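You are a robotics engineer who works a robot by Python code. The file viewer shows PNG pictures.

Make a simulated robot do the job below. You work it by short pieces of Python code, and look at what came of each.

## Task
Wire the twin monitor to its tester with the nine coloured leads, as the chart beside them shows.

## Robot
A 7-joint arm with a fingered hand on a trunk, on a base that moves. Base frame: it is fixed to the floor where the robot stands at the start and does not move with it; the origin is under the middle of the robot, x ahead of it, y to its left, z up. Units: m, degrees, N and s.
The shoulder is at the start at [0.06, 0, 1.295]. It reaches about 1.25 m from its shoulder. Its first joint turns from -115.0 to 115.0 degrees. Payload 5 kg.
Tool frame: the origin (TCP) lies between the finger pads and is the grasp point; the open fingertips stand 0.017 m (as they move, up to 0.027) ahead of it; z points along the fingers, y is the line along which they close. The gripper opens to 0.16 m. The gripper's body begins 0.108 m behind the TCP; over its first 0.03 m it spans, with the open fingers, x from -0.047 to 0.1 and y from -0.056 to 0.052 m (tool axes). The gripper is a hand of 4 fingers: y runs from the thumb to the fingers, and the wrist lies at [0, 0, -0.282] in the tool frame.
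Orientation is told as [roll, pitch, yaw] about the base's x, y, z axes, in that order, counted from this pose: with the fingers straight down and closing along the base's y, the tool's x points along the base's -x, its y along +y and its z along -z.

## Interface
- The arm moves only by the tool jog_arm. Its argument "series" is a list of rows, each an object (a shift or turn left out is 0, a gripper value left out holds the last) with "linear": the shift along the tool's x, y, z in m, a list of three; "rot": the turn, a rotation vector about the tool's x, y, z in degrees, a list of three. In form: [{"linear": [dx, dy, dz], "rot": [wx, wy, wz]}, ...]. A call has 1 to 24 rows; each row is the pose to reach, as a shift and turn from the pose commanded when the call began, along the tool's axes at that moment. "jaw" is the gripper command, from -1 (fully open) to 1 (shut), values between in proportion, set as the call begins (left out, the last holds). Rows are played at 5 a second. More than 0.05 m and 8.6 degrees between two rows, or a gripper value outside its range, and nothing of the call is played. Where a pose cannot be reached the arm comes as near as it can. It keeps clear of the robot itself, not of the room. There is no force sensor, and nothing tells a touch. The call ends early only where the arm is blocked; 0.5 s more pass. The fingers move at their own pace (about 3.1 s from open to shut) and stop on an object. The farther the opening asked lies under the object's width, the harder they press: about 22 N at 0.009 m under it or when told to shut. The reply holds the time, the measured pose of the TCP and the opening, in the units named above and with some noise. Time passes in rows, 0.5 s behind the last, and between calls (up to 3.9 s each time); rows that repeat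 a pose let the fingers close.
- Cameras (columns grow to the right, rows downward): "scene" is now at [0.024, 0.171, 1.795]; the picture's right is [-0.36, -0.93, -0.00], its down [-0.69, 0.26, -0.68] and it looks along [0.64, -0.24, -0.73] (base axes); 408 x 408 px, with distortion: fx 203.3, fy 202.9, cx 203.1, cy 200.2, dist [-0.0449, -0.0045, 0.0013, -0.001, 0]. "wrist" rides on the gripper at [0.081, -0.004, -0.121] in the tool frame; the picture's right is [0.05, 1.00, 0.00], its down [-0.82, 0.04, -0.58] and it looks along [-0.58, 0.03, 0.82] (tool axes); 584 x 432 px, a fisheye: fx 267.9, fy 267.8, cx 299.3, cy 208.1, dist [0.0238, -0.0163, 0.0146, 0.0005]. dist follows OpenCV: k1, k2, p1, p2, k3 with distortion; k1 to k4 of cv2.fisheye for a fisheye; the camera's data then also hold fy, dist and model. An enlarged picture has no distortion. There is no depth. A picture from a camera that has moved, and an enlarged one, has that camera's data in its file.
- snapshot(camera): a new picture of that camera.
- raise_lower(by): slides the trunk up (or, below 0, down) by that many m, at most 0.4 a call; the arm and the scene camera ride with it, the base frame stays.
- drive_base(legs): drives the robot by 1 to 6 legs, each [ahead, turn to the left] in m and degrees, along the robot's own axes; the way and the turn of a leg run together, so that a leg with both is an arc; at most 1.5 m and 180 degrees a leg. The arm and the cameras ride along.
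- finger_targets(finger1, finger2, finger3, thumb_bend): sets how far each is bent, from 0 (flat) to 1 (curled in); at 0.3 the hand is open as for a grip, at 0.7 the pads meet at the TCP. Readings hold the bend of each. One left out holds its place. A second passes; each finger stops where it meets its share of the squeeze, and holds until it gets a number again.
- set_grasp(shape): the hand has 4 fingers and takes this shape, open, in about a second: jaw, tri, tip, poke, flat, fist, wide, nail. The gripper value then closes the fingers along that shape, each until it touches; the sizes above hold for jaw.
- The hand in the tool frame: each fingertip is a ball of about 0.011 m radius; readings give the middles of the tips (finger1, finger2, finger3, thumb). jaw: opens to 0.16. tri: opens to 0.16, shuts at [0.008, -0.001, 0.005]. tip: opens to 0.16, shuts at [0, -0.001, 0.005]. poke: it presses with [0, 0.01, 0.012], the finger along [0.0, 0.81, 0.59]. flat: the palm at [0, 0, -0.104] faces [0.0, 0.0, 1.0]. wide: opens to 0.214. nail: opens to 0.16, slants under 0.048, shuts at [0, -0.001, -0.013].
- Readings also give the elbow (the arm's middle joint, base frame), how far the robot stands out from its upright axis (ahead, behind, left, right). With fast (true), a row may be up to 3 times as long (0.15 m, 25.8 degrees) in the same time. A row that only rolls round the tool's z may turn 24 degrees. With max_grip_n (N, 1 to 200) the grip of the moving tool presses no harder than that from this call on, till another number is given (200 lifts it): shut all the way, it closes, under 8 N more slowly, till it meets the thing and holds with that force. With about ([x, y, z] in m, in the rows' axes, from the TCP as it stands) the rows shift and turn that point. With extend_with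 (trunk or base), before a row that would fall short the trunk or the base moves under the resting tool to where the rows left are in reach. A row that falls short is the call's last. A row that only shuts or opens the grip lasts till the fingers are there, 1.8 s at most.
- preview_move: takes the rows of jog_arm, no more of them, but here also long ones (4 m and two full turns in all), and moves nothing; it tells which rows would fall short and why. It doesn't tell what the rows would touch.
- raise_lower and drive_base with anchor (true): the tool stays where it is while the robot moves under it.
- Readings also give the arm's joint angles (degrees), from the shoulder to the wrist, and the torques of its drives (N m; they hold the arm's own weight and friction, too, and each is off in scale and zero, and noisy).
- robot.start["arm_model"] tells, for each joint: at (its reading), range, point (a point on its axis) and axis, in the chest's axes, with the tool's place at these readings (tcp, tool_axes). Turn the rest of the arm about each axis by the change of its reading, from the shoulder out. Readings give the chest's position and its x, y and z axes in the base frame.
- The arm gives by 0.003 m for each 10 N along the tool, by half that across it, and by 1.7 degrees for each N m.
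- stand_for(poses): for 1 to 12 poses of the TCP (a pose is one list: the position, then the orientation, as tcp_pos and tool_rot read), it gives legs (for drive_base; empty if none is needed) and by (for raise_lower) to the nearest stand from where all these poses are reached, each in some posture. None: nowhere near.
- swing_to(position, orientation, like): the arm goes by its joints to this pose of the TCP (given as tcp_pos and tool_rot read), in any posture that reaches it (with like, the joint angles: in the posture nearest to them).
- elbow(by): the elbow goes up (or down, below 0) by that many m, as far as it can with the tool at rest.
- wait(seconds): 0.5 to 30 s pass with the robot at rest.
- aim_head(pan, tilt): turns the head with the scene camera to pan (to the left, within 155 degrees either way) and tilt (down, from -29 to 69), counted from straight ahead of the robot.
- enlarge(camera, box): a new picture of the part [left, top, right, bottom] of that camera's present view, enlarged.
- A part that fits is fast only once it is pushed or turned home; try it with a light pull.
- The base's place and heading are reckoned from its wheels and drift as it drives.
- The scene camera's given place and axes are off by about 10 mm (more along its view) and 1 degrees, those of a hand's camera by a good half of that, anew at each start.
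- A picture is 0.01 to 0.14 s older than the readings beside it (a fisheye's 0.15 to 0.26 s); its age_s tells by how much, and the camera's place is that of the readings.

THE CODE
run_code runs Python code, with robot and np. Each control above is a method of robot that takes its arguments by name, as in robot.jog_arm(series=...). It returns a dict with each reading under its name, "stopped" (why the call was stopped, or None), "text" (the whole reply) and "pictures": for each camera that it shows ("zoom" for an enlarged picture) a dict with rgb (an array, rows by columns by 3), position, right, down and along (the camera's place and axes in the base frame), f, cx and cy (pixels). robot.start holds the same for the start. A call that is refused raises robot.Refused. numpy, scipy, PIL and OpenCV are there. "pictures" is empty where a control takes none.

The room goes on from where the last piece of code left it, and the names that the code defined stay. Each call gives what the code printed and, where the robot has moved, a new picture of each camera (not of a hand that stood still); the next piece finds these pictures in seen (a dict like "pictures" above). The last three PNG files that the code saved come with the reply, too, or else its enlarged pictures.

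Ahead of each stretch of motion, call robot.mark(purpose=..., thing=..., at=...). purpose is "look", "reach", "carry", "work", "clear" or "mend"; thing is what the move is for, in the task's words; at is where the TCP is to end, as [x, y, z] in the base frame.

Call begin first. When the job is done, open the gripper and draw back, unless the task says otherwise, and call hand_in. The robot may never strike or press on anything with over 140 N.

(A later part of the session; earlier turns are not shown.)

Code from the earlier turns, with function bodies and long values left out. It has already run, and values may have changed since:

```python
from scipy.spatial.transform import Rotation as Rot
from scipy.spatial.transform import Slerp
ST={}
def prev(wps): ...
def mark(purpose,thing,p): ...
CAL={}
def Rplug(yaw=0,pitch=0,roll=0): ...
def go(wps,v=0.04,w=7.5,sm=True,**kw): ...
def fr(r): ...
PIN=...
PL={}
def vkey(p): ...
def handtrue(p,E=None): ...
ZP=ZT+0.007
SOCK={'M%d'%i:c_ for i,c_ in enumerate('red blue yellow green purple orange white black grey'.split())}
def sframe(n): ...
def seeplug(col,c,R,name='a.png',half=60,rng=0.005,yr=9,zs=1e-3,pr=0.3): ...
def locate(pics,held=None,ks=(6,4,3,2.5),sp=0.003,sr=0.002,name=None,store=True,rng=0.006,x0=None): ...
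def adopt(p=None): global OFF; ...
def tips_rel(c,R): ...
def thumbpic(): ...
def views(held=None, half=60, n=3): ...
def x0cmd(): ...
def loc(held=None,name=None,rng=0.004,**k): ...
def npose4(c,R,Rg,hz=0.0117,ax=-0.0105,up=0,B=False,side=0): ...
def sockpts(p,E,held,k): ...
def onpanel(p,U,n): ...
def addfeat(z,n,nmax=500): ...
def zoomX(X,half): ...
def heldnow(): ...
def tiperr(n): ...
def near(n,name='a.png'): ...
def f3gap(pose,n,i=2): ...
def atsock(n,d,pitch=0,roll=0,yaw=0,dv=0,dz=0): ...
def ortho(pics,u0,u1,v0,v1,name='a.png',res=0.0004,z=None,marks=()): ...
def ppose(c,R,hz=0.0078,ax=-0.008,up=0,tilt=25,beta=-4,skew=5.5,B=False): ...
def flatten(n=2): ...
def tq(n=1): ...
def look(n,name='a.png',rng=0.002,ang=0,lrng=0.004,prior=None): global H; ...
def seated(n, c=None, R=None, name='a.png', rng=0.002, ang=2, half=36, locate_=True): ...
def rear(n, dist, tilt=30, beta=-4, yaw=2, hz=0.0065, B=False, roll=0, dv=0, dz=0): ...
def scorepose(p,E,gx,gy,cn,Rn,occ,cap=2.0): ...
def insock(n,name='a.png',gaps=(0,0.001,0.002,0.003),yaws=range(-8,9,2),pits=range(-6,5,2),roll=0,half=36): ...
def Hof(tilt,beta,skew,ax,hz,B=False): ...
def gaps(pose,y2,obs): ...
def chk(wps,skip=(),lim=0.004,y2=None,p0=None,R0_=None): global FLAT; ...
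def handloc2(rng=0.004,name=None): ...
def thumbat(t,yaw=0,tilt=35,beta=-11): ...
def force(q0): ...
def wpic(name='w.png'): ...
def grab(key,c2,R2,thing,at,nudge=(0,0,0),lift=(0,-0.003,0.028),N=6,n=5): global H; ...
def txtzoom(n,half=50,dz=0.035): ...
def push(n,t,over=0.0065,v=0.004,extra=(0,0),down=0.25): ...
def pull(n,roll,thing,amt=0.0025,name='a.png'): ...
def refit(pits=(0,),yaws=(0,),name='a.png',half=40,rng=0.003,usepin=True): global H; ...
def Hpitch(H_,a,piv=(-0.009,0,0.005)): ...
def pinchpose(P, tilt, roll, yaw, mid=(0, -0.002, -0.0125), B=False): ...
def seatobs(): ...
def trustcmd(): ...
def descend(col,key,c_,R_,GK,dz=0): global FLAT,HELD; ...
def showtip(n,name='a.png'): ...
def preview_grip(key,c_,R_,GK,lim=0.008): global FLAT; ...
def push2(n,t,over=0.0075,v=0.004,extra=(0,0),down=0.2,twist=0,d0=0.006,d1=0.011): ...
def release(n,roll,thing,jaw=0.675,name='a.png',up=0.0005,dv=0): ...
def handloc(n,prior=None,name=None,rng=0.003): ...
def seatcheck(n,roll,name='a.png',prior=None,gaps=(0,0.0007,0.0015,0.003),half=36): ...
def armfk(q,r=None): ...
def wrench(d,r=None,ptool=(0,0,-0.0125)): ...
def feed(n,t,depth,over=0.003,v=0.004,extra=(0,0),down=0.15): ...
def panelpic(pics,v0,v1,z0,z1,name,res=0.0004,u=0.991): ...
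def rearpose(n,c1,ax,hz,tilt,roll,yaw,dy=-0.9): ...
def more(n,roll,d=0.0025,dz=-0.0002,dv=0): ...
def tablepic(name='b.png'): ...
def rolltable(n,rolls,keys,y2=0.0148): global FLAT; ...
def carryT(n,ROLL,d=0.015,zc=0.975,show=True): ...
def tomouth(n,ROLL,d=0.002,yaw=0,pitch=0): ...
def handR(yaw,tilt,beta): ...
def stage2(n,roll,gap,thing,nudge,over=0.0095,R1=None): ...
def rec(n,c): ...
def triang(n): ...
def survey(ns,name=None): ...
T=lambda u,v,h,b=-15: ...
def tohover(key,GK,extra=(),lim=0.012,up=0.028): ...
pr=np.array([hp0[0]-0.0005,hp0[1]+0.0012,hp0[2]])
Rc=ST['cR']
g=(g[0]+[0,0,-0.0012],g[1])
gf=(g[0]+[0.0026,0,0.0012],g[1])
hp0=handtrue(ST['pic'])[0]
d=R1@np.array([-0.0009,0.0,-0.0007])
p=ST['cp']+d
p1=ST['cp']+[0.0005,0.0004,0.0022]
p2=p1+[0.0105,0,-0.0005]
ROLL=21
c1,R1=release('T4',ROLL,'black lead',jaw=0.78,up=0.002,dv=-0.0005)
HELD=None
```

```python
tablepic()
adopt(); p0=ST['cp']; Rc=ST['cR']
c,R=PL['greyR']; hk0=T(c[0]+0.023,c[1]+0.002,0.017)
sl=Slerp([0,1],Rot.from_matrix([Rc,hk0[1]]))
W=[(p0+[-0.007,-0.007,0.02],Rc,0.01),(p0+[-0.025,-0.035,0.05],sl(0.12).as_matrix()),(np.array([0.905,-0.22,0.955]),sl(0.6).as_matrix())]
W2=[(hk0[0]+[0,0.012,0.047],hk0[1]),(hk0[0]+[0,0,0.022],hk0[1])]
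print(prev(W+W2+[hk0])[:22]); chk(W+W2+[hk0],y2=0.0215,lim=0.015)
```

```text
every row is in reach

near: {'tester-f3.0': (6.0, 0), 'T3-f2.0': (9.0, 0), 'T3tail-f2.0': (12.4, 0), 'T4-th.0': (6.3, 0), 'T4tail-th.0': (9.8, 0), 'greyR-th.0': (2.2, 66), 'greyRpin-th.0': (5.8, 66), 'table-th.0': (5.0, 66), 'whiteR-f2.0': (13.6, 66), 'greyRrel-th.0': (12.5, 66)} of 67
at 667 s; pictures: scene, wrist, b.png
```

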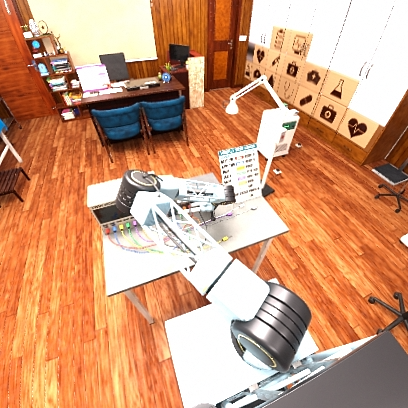

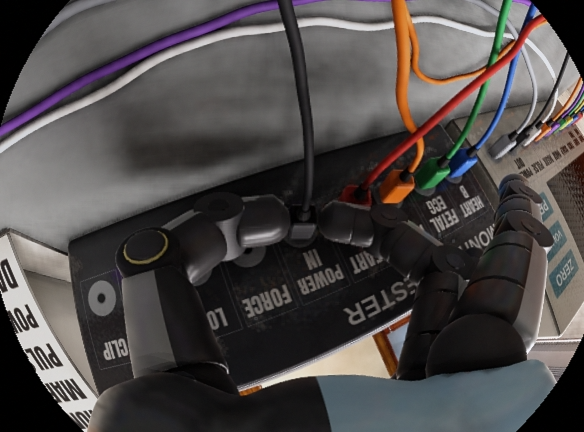

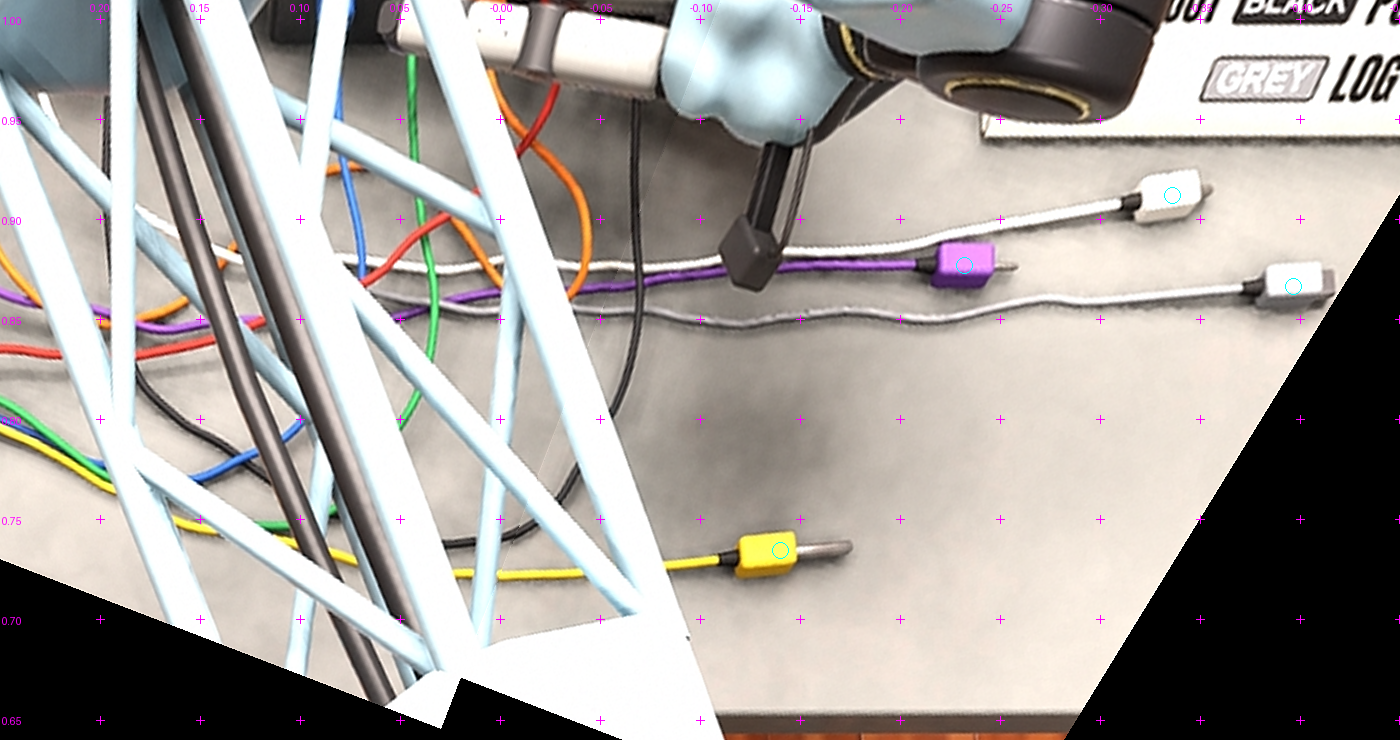

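```python
PL['yellowR']=(np.array([0.7330,-0.134,ZP]),Rplug(-85,0,0))
mark('clear','black lead',W[1][0]); go(W[:1]*3,sm=False,jaw=0.72)
handloc('T4',prior=W[0][0],rng=0.004); survey(['T4','T3','T2','T1']); [triang(n) for n in('T4','T3','T2','T1')]
mark('reach','grey lead, tester end',hk0[0])
go(W[1:]+W2+[W2[-1]]*2,v=0.035); fr(ST['r']); print(ST['r']['joint angles'])
trustcmd(); c,R=seeplug('grey',c,R,zs=3e-3,half=60)
```

```text
t 667.9 pos [ 0.9604 -0.0601  0.9251] err mm [ 2.   1.4 -1.8] deg [ 0.08  0.07 -0.15] stopped None
locate dpos [-1.65  0.56  2.2 ] drot [-0.07  0.01  0.1 ] med 0.21 inl 0.94 n 1062 ['T1', 'T2', 'T3', 'T4', 'T8', 'txt']
true-cmd [-0.08  0.97  0.26]
black c [ 0.9775 -0.0571  0.9128] ypr [ 1.07  0.51 21.02] dx [ 1.42 -0.01  0.09 -0.09 -1.79 -0.51] sd [0.48 0.05 0.12 0.34 0.3  0.18] med 0.30 inl 0.94 n 268
T4 front face gap 0.07 lat -0.08 0.08 ypr [ 0.9  0.5 21. ]
red c [ 0.9763 -0.0214  0.9131] ypr [ 0.68  0.21 21.66] dx [ 0.36 -0.12  0.55 -0.16 -2.22 -0.73] sd [0.3  0.07 0.1  0.38 0.25 0.17] med 0.32 inl 0.97 n 271
T3 front face gap 1.11 lat -0.44 0.51 ypr [ 0.5  0.2 21.7]
orange c [0.9763 0.0143 0.9127] ypr [ 1.03 -0.63 20.06] dx [-0.36 -0.41  0.52  0.22 -0.99 -0.87] sd [0.27 0.1  0.11 0.43 0.23 0.21] med 0.33 inl 0.99 n 274
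T2 front face gap 1.04 lat -0.69 0.27 ypr [ 0.8 -0.6 20.1]
green c [0.9761 0.0502 0.9128] ypr [ 0.91 -0.33  9.24] dx [-0.45 -0.63  0.41  0.86 -0.37 -0.22] sd [0.3  0.17 0.11 0.4  0.22 0.34] med 0.26 inl 0.96 n 282
T1 front face gap 1.14 lat -0.79 0.27 ypr [ 0.7 -0.3  9.2]
T4 views 2 gap -1.57 (sd 1.52) centre lat 0.15 -0.45
T3 views 3 gap 0.54 (sd 0.64) centre lat -0.33 0.24
T2 views 2 gap 0.53 (sd 1.07) centre lat -0.53 -0.07
T1 views 2 gap 0.65 (sd 1.33) centre lat -0.50 -0.01
t 670.9 pos [ 0.8915 -0.3639  0.8922] err mm [-1.2  1.9 -1.6] deg [ 0.47 -0.24 -0.38] stopped None
t 670.9 [0.02, 0.7, 0.01, 0.55] [[30.0, 125.8, -14.6], [0.6, 21.0, -11.9], [-29.7, 125.0, -14.9], [-0.4, -24.4, -14.2]] 0.0204
[-3.2, 88.0, -68.8, 98.0, -63.5, -88.7, -14.2]
grey c [ 0.8714 -0.3973  0.869 ] ypr [-86.86   0.03  -0.05] dx [-0.46 -2.33  1.22 -0.05  0.03 -1.86] sd [0.07 0.29 0.24 0.3  0.28 0.48] med 0.30 inl 0.84 n 226
at 671 s; pictures: scene, wrist, a.png
```

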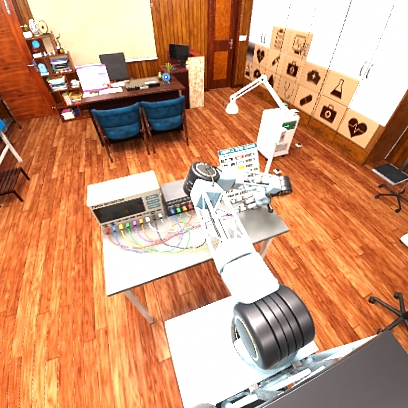

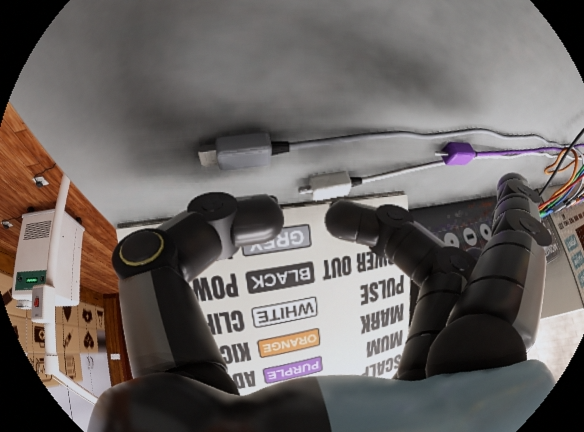

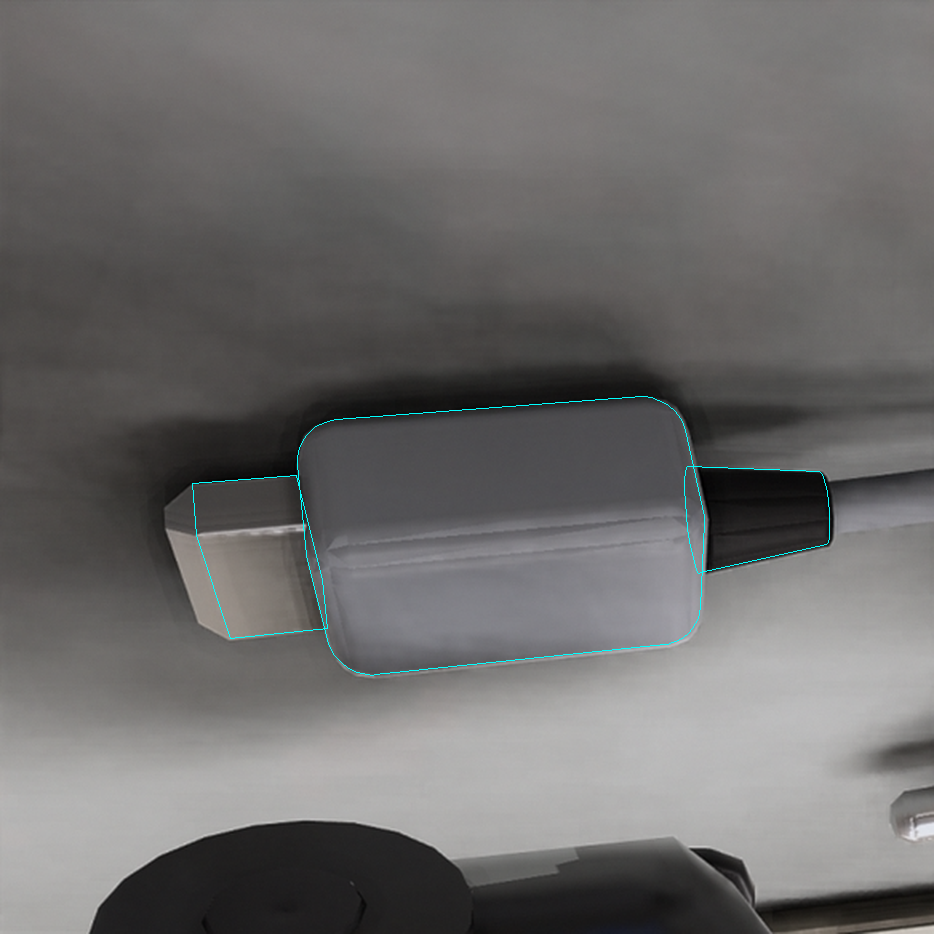

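```python
def hook(key,c,R,uend,h0=0.0168,h1=0.0168,dv=0.005,thing='',back=0.0225,b=-15):
    adopt(); dz=c[2]-ZP; vv=c[1]+0.004; TT=lambda u,v,h:T(u,v,h+dz,b); ue=uend+0.0202
    W=[TT(c[0]+back+0.001,vv,0.027)+(0.008,),TT(c[0]+back,vv,h0)+(0.005,),TT(c[0]+0.004,vv,h0)+(0.007,),TT(c[0]-0.012,vv+dv*0.4,h1)+(0.010,),TT(ue,vv+dv,h1)+(0.010,),TT(ue,vv+dv,h1),TT(ue+0.005,vv+dv,0.026),TT(ue+0.007,vv+dv,0.042),TT(ue+0.007,vv+dv,0.042)]
    chk(W,y2=0.0205,lim=0.008,skip=(key,key+'pin',key+'rel'))
    mark('work',thing,W[4][0]); go(W,sm=False); trustcmd()
hook('greyR',c,R,0.795,thing='grey lead, draw the plug out from the chart')
c,R=seeplug('grey',np.array([0.795,c[1]+0.005,ZP]),Rplug(-100,0,0),zs=3e-3,half=70,rng=0.008,yr=21)
```

```text
near: {'table-th.0': (6.5, 4)} of 22
t 674.9 pos [ 0.8271 -0.3608  0.8973] err mm [ 1.8 -1.2 -0.8] deg [-0.24  0.08  0.14] stopped None
grey c [ 0.7942 -0.3865  0.8705] ypr [-109.13    0.01   -0.  ] dx [ 1.36 -2.68  2.74 -0.    0.01 -0.13] sd [0.13 0.22 0.24 0.3  0.29 0.42] med 0.17 inl 0.92 n 192
at 675 s; pictures: scene, wrist, a.png
```

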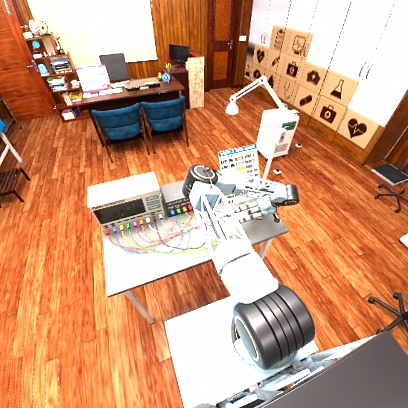

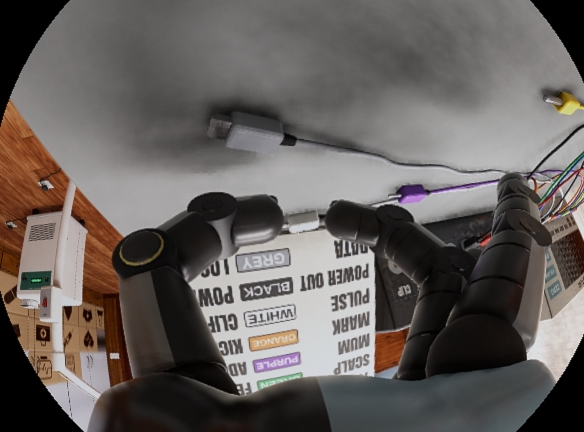

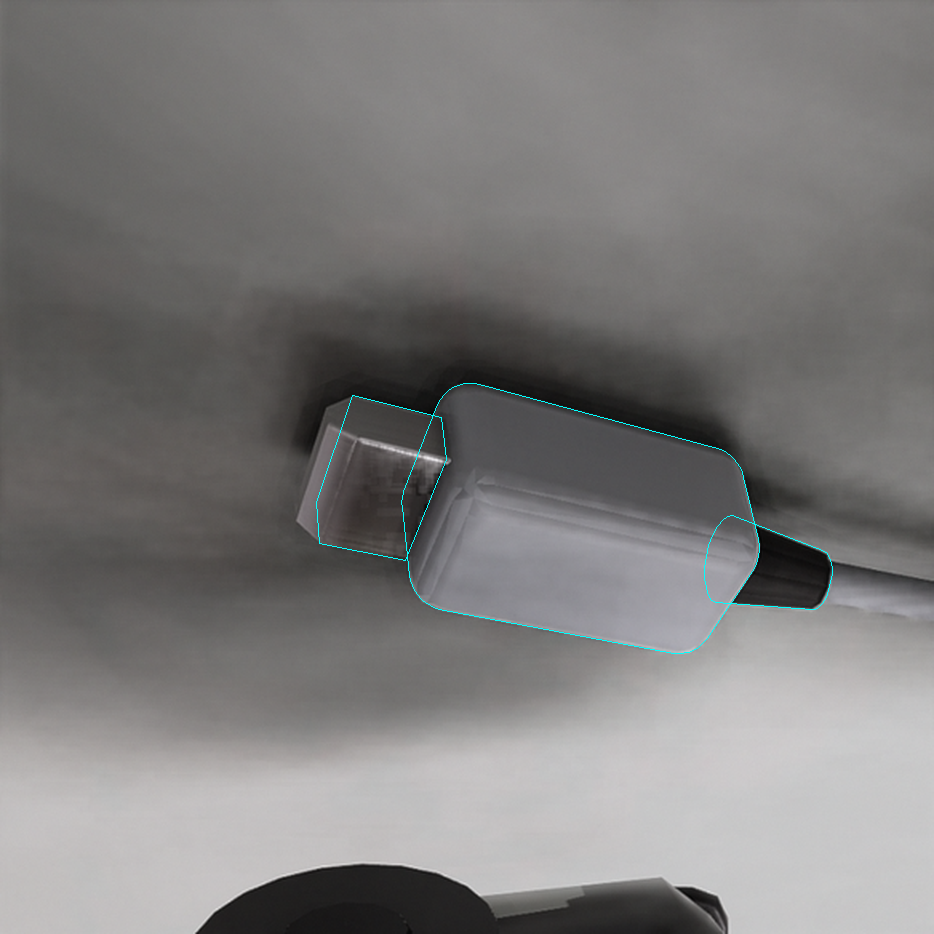

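```python
PL['greyR']=(np.array([c[0]-0.002,c[1],ZP]),R); GK=dict(hz=0.0072,ax=-0.012,tilt=25.5,beta=-5.0,skew=2.5)
W=tohover('greyR',GK); c,R=PL['greyR']
mark('reach','grey lead, tester end',ppose(c,R,**GK)[0]); go(W,v=0.03,w=8,jaw=0.69); fr(ST['r']); print(ST['r']['joint angles'])
trustcmd(); c,R=seeplug('grey',c,R,zs=3e-3,half=60)
```

```text
{'hz': 0.0072, 'ax': -0.012, 'tilt': 25.5, 'beta': -5.0, 'skew': 2.5} ['table-th.0 0.7', 'whiteR-f1.1 11.5', 'whiteRpin-f1.0 7.8']
    table {'th': 0.7, 'f1': 1.7, 'f2': 3.5, 'f3': 28.5, 'cam': 57.6}
every row is in reach

near: {} of 40
t 678.4 pos [ 0.7966 -0.3793  0.8934] err mm [-0.   1.5  1.5] deg [ 0.04  0.12 -0.36] stopped None
t 678.4 [0.02, 0.69, 0.01, 0.54] [[30.0, 125.8, -14.6], [-0.1, 23.3, -10.6], [-29.7, 125.0, -14.9], [0.6, -24.9, -13.9]] 0.0243
[-20.3, 80.3, -62.2, 108.5, -97.9, -35.2, 114.0]
grey c [ 0.7932 -0.3878  0.8689] ypr [-109.48   -0.01   -0.  ] dx [-1.36 -0.31  1.15 -0.   -0.03 -0.36] sd [0.48 0.08 0.33 0.28 0.28 0.33] med 0.11 inl 1.00 n 169
at 678 s; pictures: scene, wrist, a.png
```

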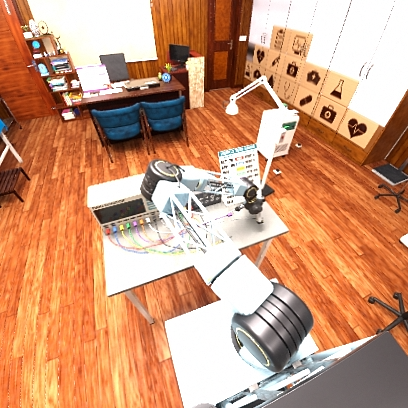

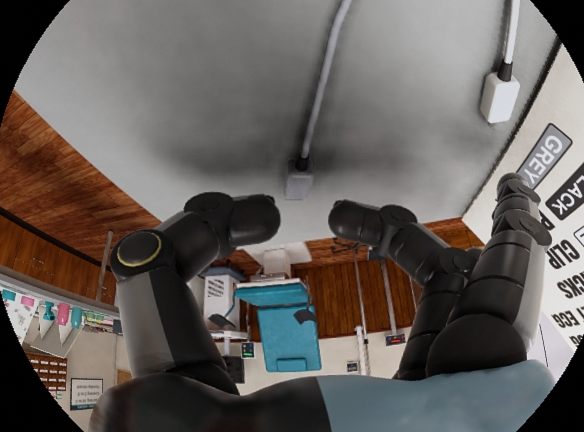

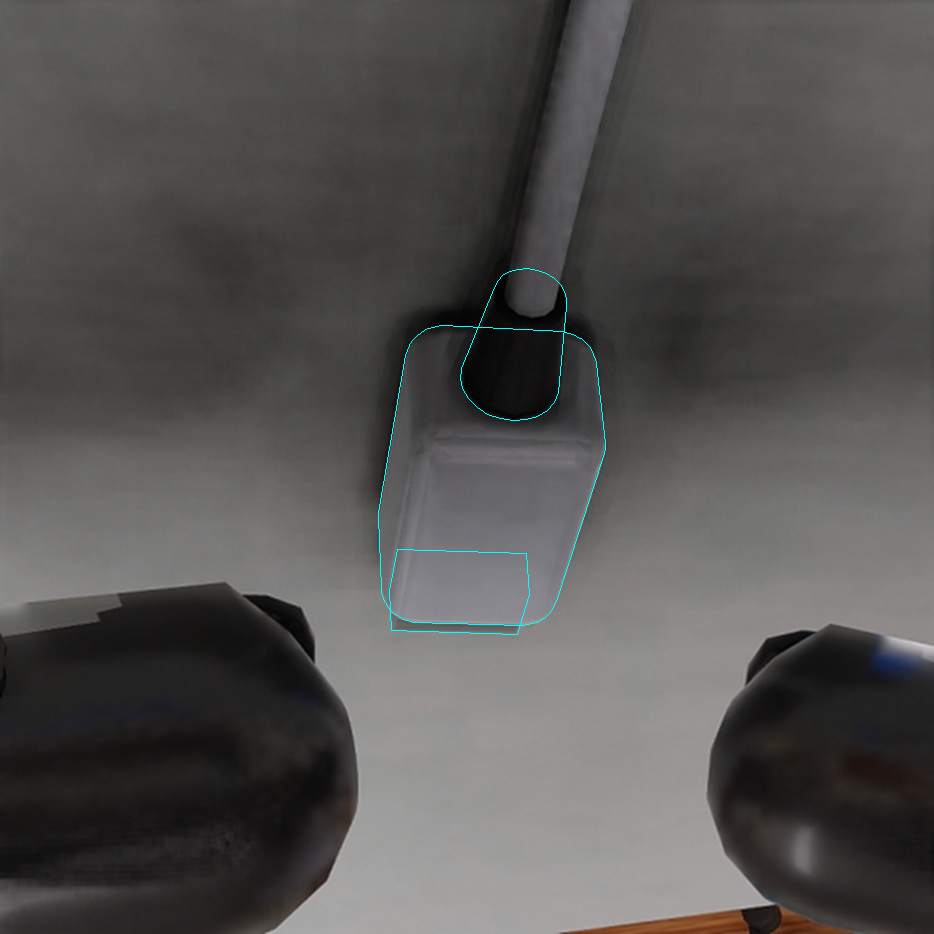

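```python
c2,R2,m=descend('grey','greyR',c,R,GK)
```

```text
t 679.9 pos [ 0.7988 -0.3828  0.864 ] err mm [ 1.2 -0.6 -0.9] deg [0.07 0.13 0.06] stopped None
grey c [ 0.7947 -0.3869  0.8679] ypr [-109.29   -0.04   -0.07] dx [-0.52 -0.1   0.22 -0.06 -0.03  0.19] sd [0.34 0.06 0.2  0.4  0.37 0.16] med 0.35 inl 0.91 n 306
tips in plug: f2 [-12.5  24.5   6.7] th [-10.8 -23.8   5.6] mid [-11.6   0.4   6.1] f1 [-49.4 124.8   5.3]
at 680 s; pictures: scene, wrist, a.png
```

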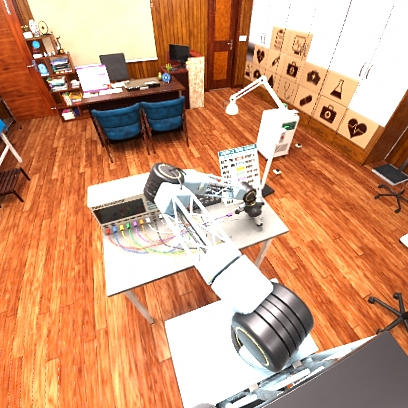

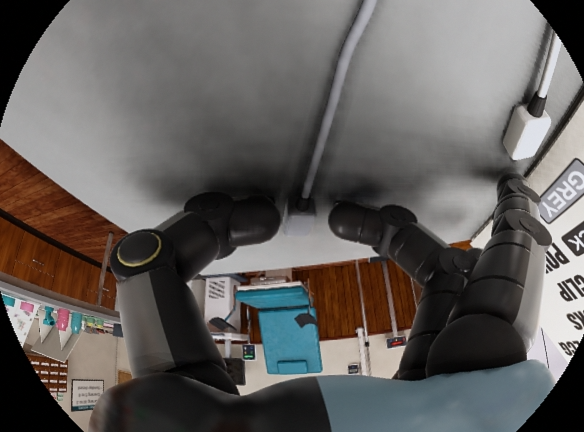

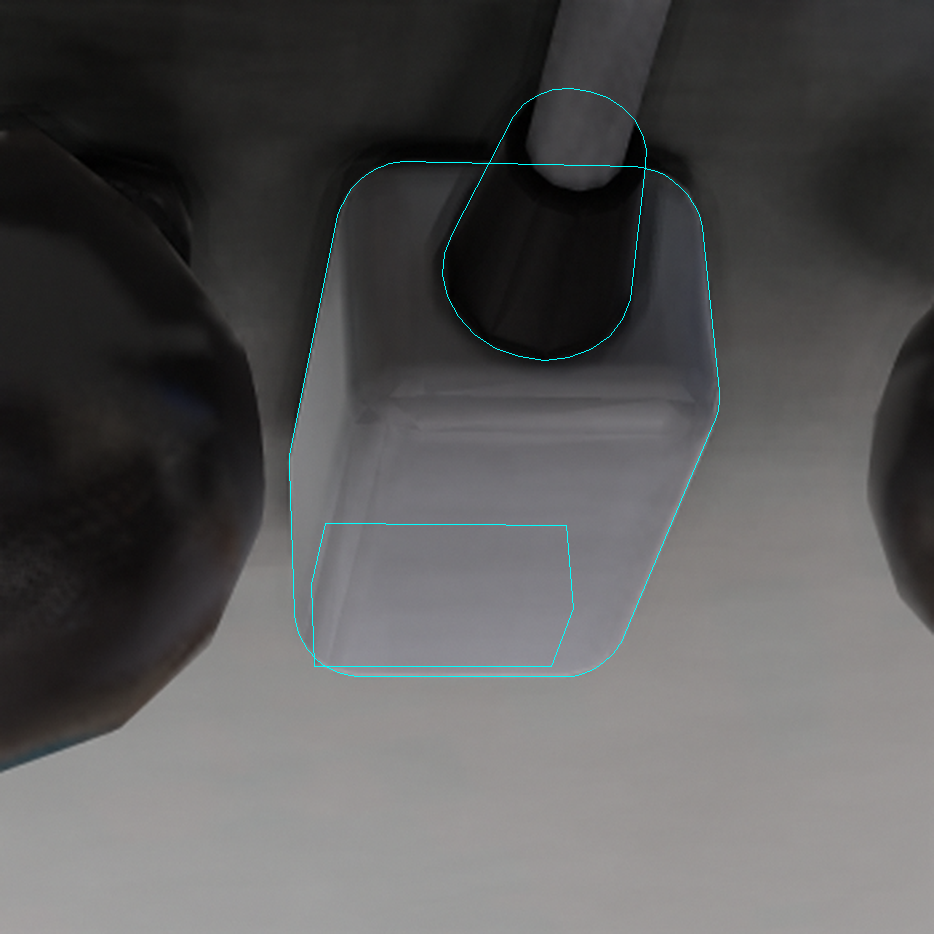

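```python
grab('greyR',c2,R2,'grey lead, tester end',sframe('T6')[0]-[0.03,0,0],nudge=(-0.0002,-0.0012,0.0004),lift=(-0.003,0.003,0.028))
rolltable('T6',(0,),('T4','T4tail','T3','T3tail','T2','T2tail'))
```

```text
t 681.3 pos [ 0.7989 -0.3835  0.8641] err mm [ 2.3 -1.9 -1.3] deg [ 0.04 -0.11  0.14] stopped None
t 681.3 [0.07, 0.73, 0.11, 0.57] [[30.0, 118.9, -9.0], [0.0, 15.6, -12.7], [-29.6, 114.9, -6.8], [0.1, -19.1, -13.9]] 0.0116
t 682.4 pos [ 0.7944 -0.3784  0.892 ] err mm [ 0.9  0.2 -1.4] deg [ 0.  -0.1  0.1] stopped None
t 682.4 [0.22, 0.73, 0.24, 0.57] [[30.5, 99.0, 1.9], [0.0, 15.6, -12.7], [-30.9, 96.8, 3.7], [0.1, -19.1, -13.9]] 0.0115
grey c [ 0.7907 -0.3833  0.8954] ypr [-107.87    0.95    0.41] dx [ 0.1   0.22 -0.5   0.31 -3.02 -1.61] sd [0.81 0.13 0.37 0.65 0.57 0.37] med 0.31 inl 0.91 n 138
tips in plug [[-13.3, 16.3, 8.0], [-12.0, -18.3, 6.5]] H [-8.07 -1.99 -1.13] tilt 26.3 change mm [ 0.48 -0.55  0.02] deg [0.22 0.99 1.38]
0 T4 f2.1  17.6 | T4tail f2.1  22.5 | T3 f3.0  15.2 | T3tail f1.0   5.3 | T2 f3.0  18.3 | T2tail f1.0   7.8 | table f1.0  44.7 f3 [ 0.9837 -0.0041  0.9441] gap -2.9 f1 [ 0.93  -0.004  0.916]
at 682 s; pictures: scene, wrist, a.png
```

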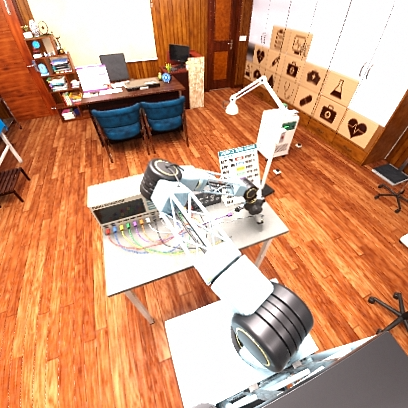

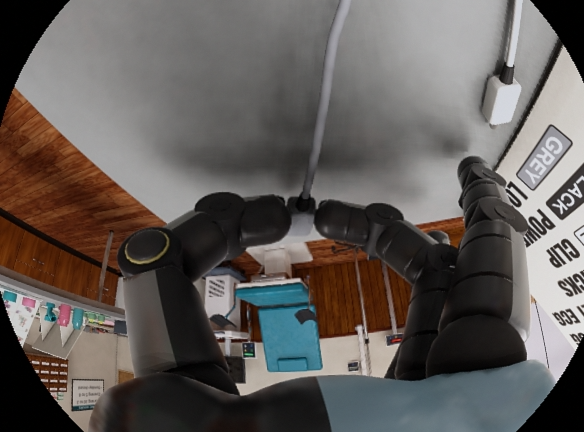

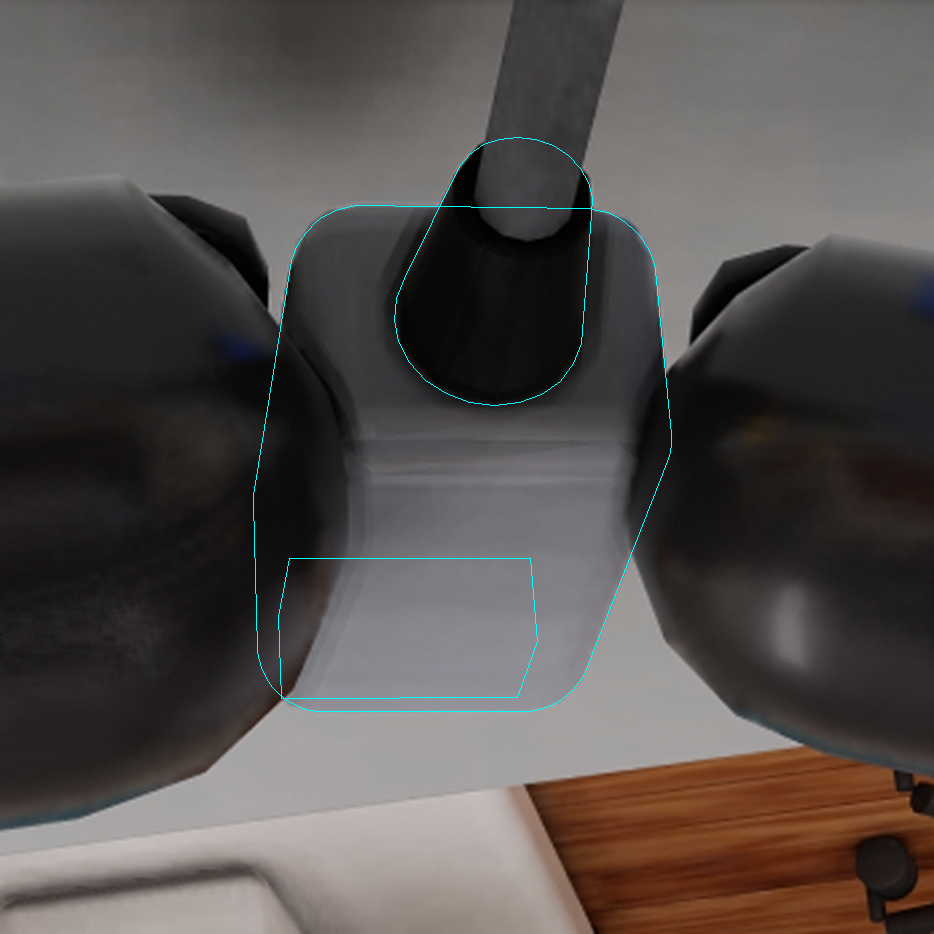

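```python
adopt(); ROLL=0; W=carryT('T6',ROLL,d=0.016,zc=0.985)
tgt=W[-1]; Wa=W[:2]+[(np.array([0.895,-0.135,0.96]),W[2][1]),(tgt[0]+[-0.012,0,0.03],tgt[1])]; chk(Wa+[tgt],y2=0.0155,lim=0.012)
go(Wa,v=0.03,jaw=1,max_grip_n=200); fr(ST['r']); flatten()
go([(tgt[0]+[-0.004,0,0.008],tgt[1],0.012),tgt,tgt,tgt],sm=False); print(ST['r']['joint angles'])
look('T6',name=None,rng=0,lrng=0.005); refit(pits=(-6,-3,0,3),yaws=(-2,0,2),half=36,usepin=False); t=tiperr('T6')
```

```text
[ 0.948  -0.127   0.9081]
every row is in reach

near: {} of 69
near: {} of 67
t 686.8 pos [ 0.9331 -0.128   0.9368] err mm [-2.9 -1.  -1.4] deg [-0.17  0.02  0.09] stopped None
t 686.8 [0.26, 0.73, 0.27, 0.58] [[30.9, 94.4, 4.4], [-0.2, 14.2, -12.2], [-29.8, 94.7, 4.4], [0.0, -18.2, -13.6]] 0.0097
t 688.6 [0.0, 0.73, 0.0, 0.58] [[29.7, 127.3, -16.3], [-0.2, 14.2, -12.2], [-29.7, 127.1, -17.1], [0.0, -18.2, -13.6]] 0.1337
t 689.7 pos [ 0.9441 -0.1259  0.9097] err mm [-3.9  1.1  1.5] deg [-0.18 -0.07  0.18] stopped None
[-32.0, 78.5, -62.9, 113.3, -60.5, -64.5, -6.0]
locate dpos [-0.49 -0.89 -0.89] drot [0.01 0.01 0.  ] med 0.39 inl 0.84 n 310 ['T5', 'T6', 'T7', 'txt']
true-cmd [-4.38  0.2   0.62]
grey c [ 0.9497 -0.1282  0.9138] ypr [ 1.36 -1.12  1.76] dx [-0.76  0.51  0.61  1.94 -1.05  1.01] sd [1.11 0.19 0.58 0.39 0.78 0.28] med 0.21 inl 1.00 n 117
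tips in plug [[-11.7, 14.9, 6.7], [-11.3, -17.5, 6.6]] H [-7.67 -1.39 -1.97] tilt 25.3 change mm [-0.76  0.51  0.61] deg [ 1.94 -1.05  1.01]
finger gap 25.7
tip rel. hole mm [-21.15   1.18   1.65] ypr [ 1.17 -1.12  1.76]
grey c [ 0.9495 -0.1282  0.9139] ypr [ 1.29 -0.94  1.71] dx [-0.18 -0.04  0.08 -0.06  0.18 -0.07] sd [1.08 0.15 0.59 0.4  0.77 0.27] med 0.21 inl 1.00 n 116
tilt 25.5
tips in plug: f2 [-11.6  14.9   6.6] th [-11.1 -17.5   6.4] mid [-11.3  -1.3   6.5] f1 [-44.7 127.1   1.9]
tip rel. hole mm [-21.33   1.11   1.66] ypr [ 1.11 -0.94  1.71]
at 690 s; pictures: scene, wrist, a.png
```

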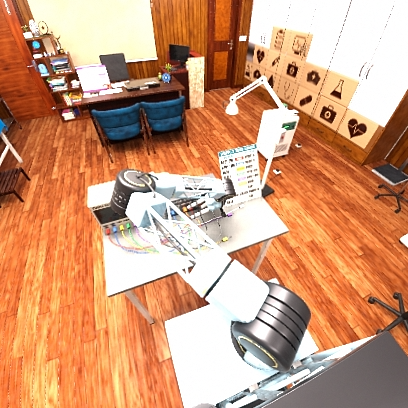

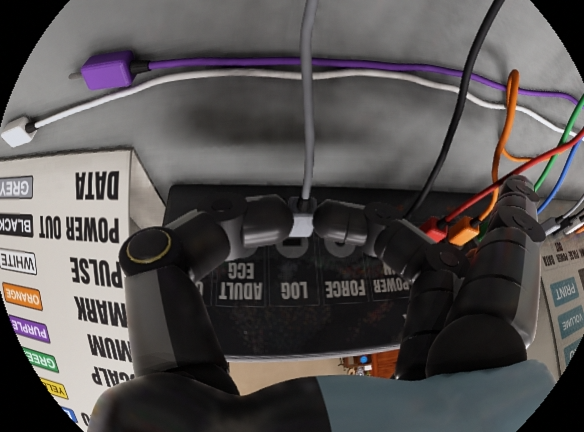

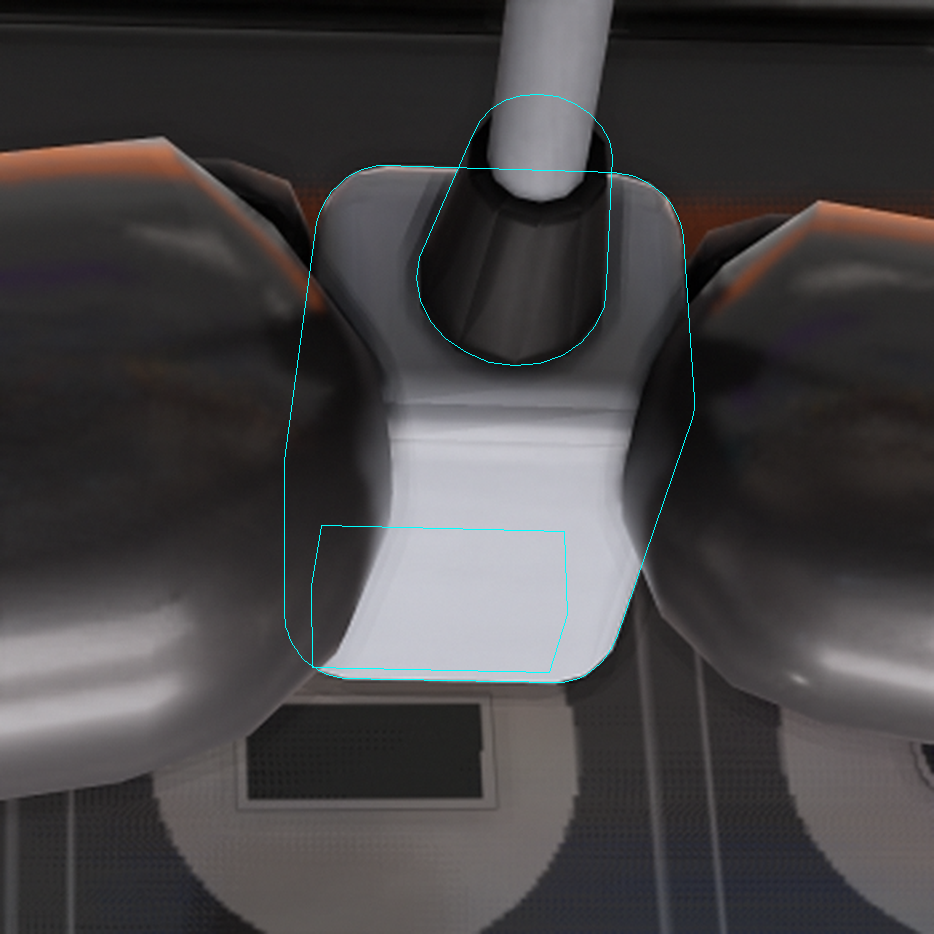

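```python
zs=[zoomX(sframe(n)[0][None],28) for n in('T6','T5','T7')]+[txtzoom('T5',50,0.04),txtzoom('T7',45,0.035)]
x=locate(zs,held=heldnow(),x0=CAL['dv'][vkey(ST['pic'])],rng=0,name='b.png'); print('true-cmd',((handtrue(ST['pic'])[0]-ST['cp'])*1000).round(2))
addfeat(txtzoom('T6',55,0.035),'T6')
t=tomouth('T6',0,d=0.0045,yaw=0.4)
```

```text
locate dpos [-0.44 -0.94 -0.88] drot [0.03 0.03 0.  ] med 0.33 inl 0.84 n 586 ['T5', 'T6', 'T7', 'txt']
true-cmd [-4.35  0.18  0.61]
features 500
t 690.6 pos [ 0.9619 -0.1294  0.9061] err mm [ 1.6 -1.8 -1.4] deg [0.09 0.09 0.03] stopped None
t 690.6 [0.0, 0.73, 0.0, 0.58] [[30.4, 127.3, -17.4], [-0.2, 14.2, -12.2], [-30.6, 127.2, -15.8], [0.0, -18.2, -13.6]] 0.1341
locate dpos [-2.25  0.94  1.9 ] drot [ 0.14 -0.02 -0.02] med 0.19 inl 0.96 n 756 ['T5', 'T6', 'txt']
true-cmd [-0.15  0.21  1.54]
grey c [ 0.966  -0.1288  0.9142] ypr [0.61 0.13 0.37] dx [-0.19 -0.    0.13  0.14  0.06  0.01] sd [1.12 0.15 0.61 0.39 0.78 0.29] med 0.24 inl 0.99 n 116
tips in plug [[-11.4, 15.0, 6.4], [-10.9, -17.5, 6.3]] H [-7.42 -1.42 -2.32] tilt 25.5 change mm [-0.19 -0.    0.13] deg [0.14 0.06 0.01]
finger gap 5.6
tip rel. hole mm [-4.84  0.19  1.61] ypr [0.43 0.13 0.37]
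grey c [ 0.9659 -0.1289  0.9142] ypr [0.52 0.19 0.26] dx [-0.02 -0.03 -0.01 -0.11  0.07 -0.09] sd [1.09 0.15 0.6  0.4  0.77 0.28] med 0.17 inl 1.00 n 116
tilt 25.6
tips in plug: f2 [-11.4  15.    6.4] th [-10.9 -17.5   6.3] mid [-11.1  -1.3   6.4] f1 [-45.7 127.    2.3]
tip rel. hole mm [-4.86  0.13  1.57] ypr [0.33 0.19 0.26]
at 691 s; pictures: scene, wrist, b.png, a.png
```

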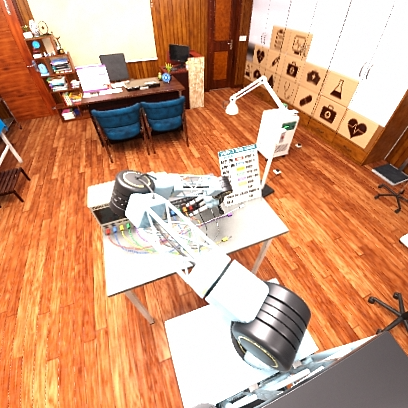

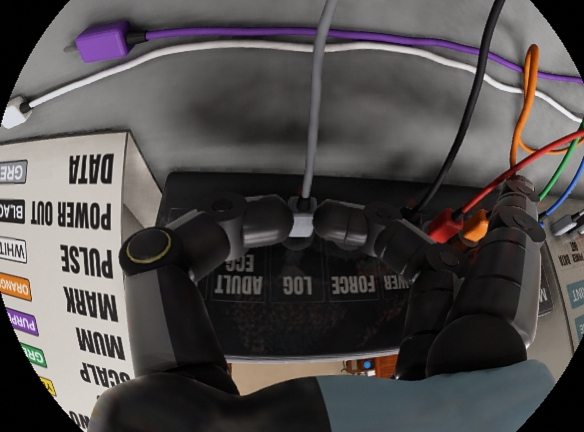

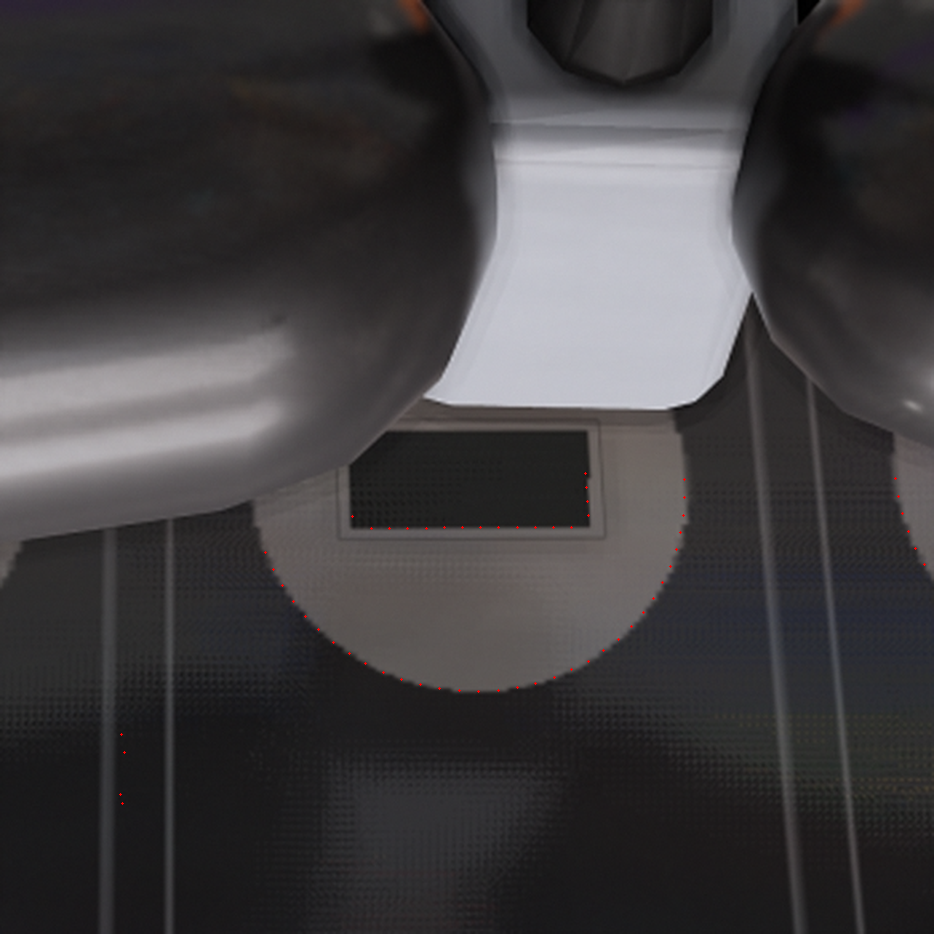

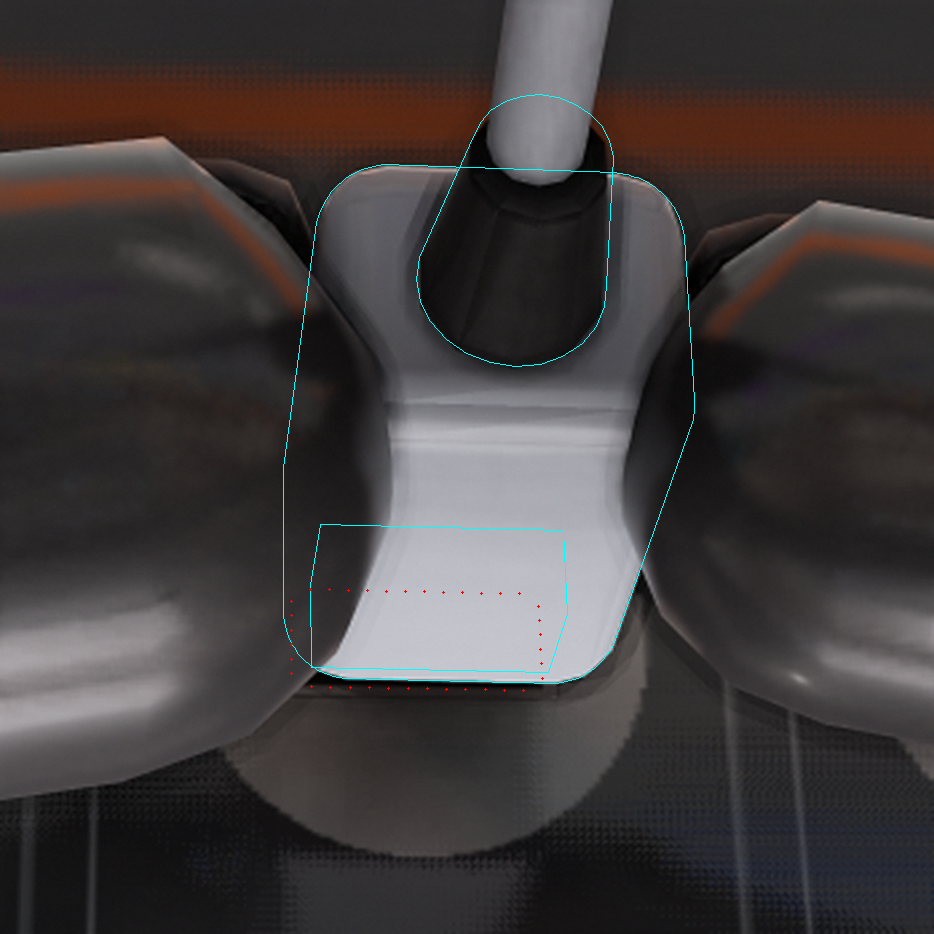

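```python
import inspect
n='T6'
print(HELD,ROLL,PIN['grey'],SOCK[n])
look(n,name=None,rng=0); refit(pits=(0,),half=36,rng=0.001,usepin=False); t=tiperr(n)
from PIL import Image
Image.fromarray(ST['pic']['rgb']).resize((1168,864)).save('b.png')
showtip(n)
```

```text
grey 0 (0.007, 0.012) grey
locate dpos [-2.25  0.94  1.9 ] drot [ 0.14 -0.02 -0.02] med 0.20 inl 0.96 n 756 ['T5', 'T6', 'txt']
true-cmd [-0.15  0.21  1.54]
grey c [ 0.9658 -0.1289  0.9143] ypr [0.57 0.23 0.36] dx [-0.15  0.01  0.1   0.1   0.04  0.05] sd [1.07 0.15 0.58 0.39 0.76 0.27] med 0.22 inl 0.99 n 117
tips in plug [[-11.2, 15.0, 6.3], [-10.7, -17.5, 6.2]] H [-7.3  -1.43 -2.48] tilt 25.6 change mm [-0.15  0.01  0.1 ] deg [0.1  0.04 0.05]
finger gap 5.6
tip rel. hole mm [-5.01  0.15  1.66] ypr [0.38 0.23 0.36]
grey c [ 0.9659 -0.1289  0.9143] ypr [0.5  0.25 0.24] dx [ 0.08 -0.02 -0.06 -0.12  0.01 -0.06] sd [1.09 0.15 0.59 0.4  0.77 0.27] med 0.17 inl 1.00 n 116
tilt 25.6
tips in plug: f2 [-11.3  15.    6.4] th [-10.8 -17.5   6.2] mid [-11.   -1.2   6.3] f1 [-45.7 127.    2.3]
tip rel. hole mm [-4.93  0.11  1.59] ypr [0.32 0.25 0.24]
at 691 s; pictures: b.png, a.png
```

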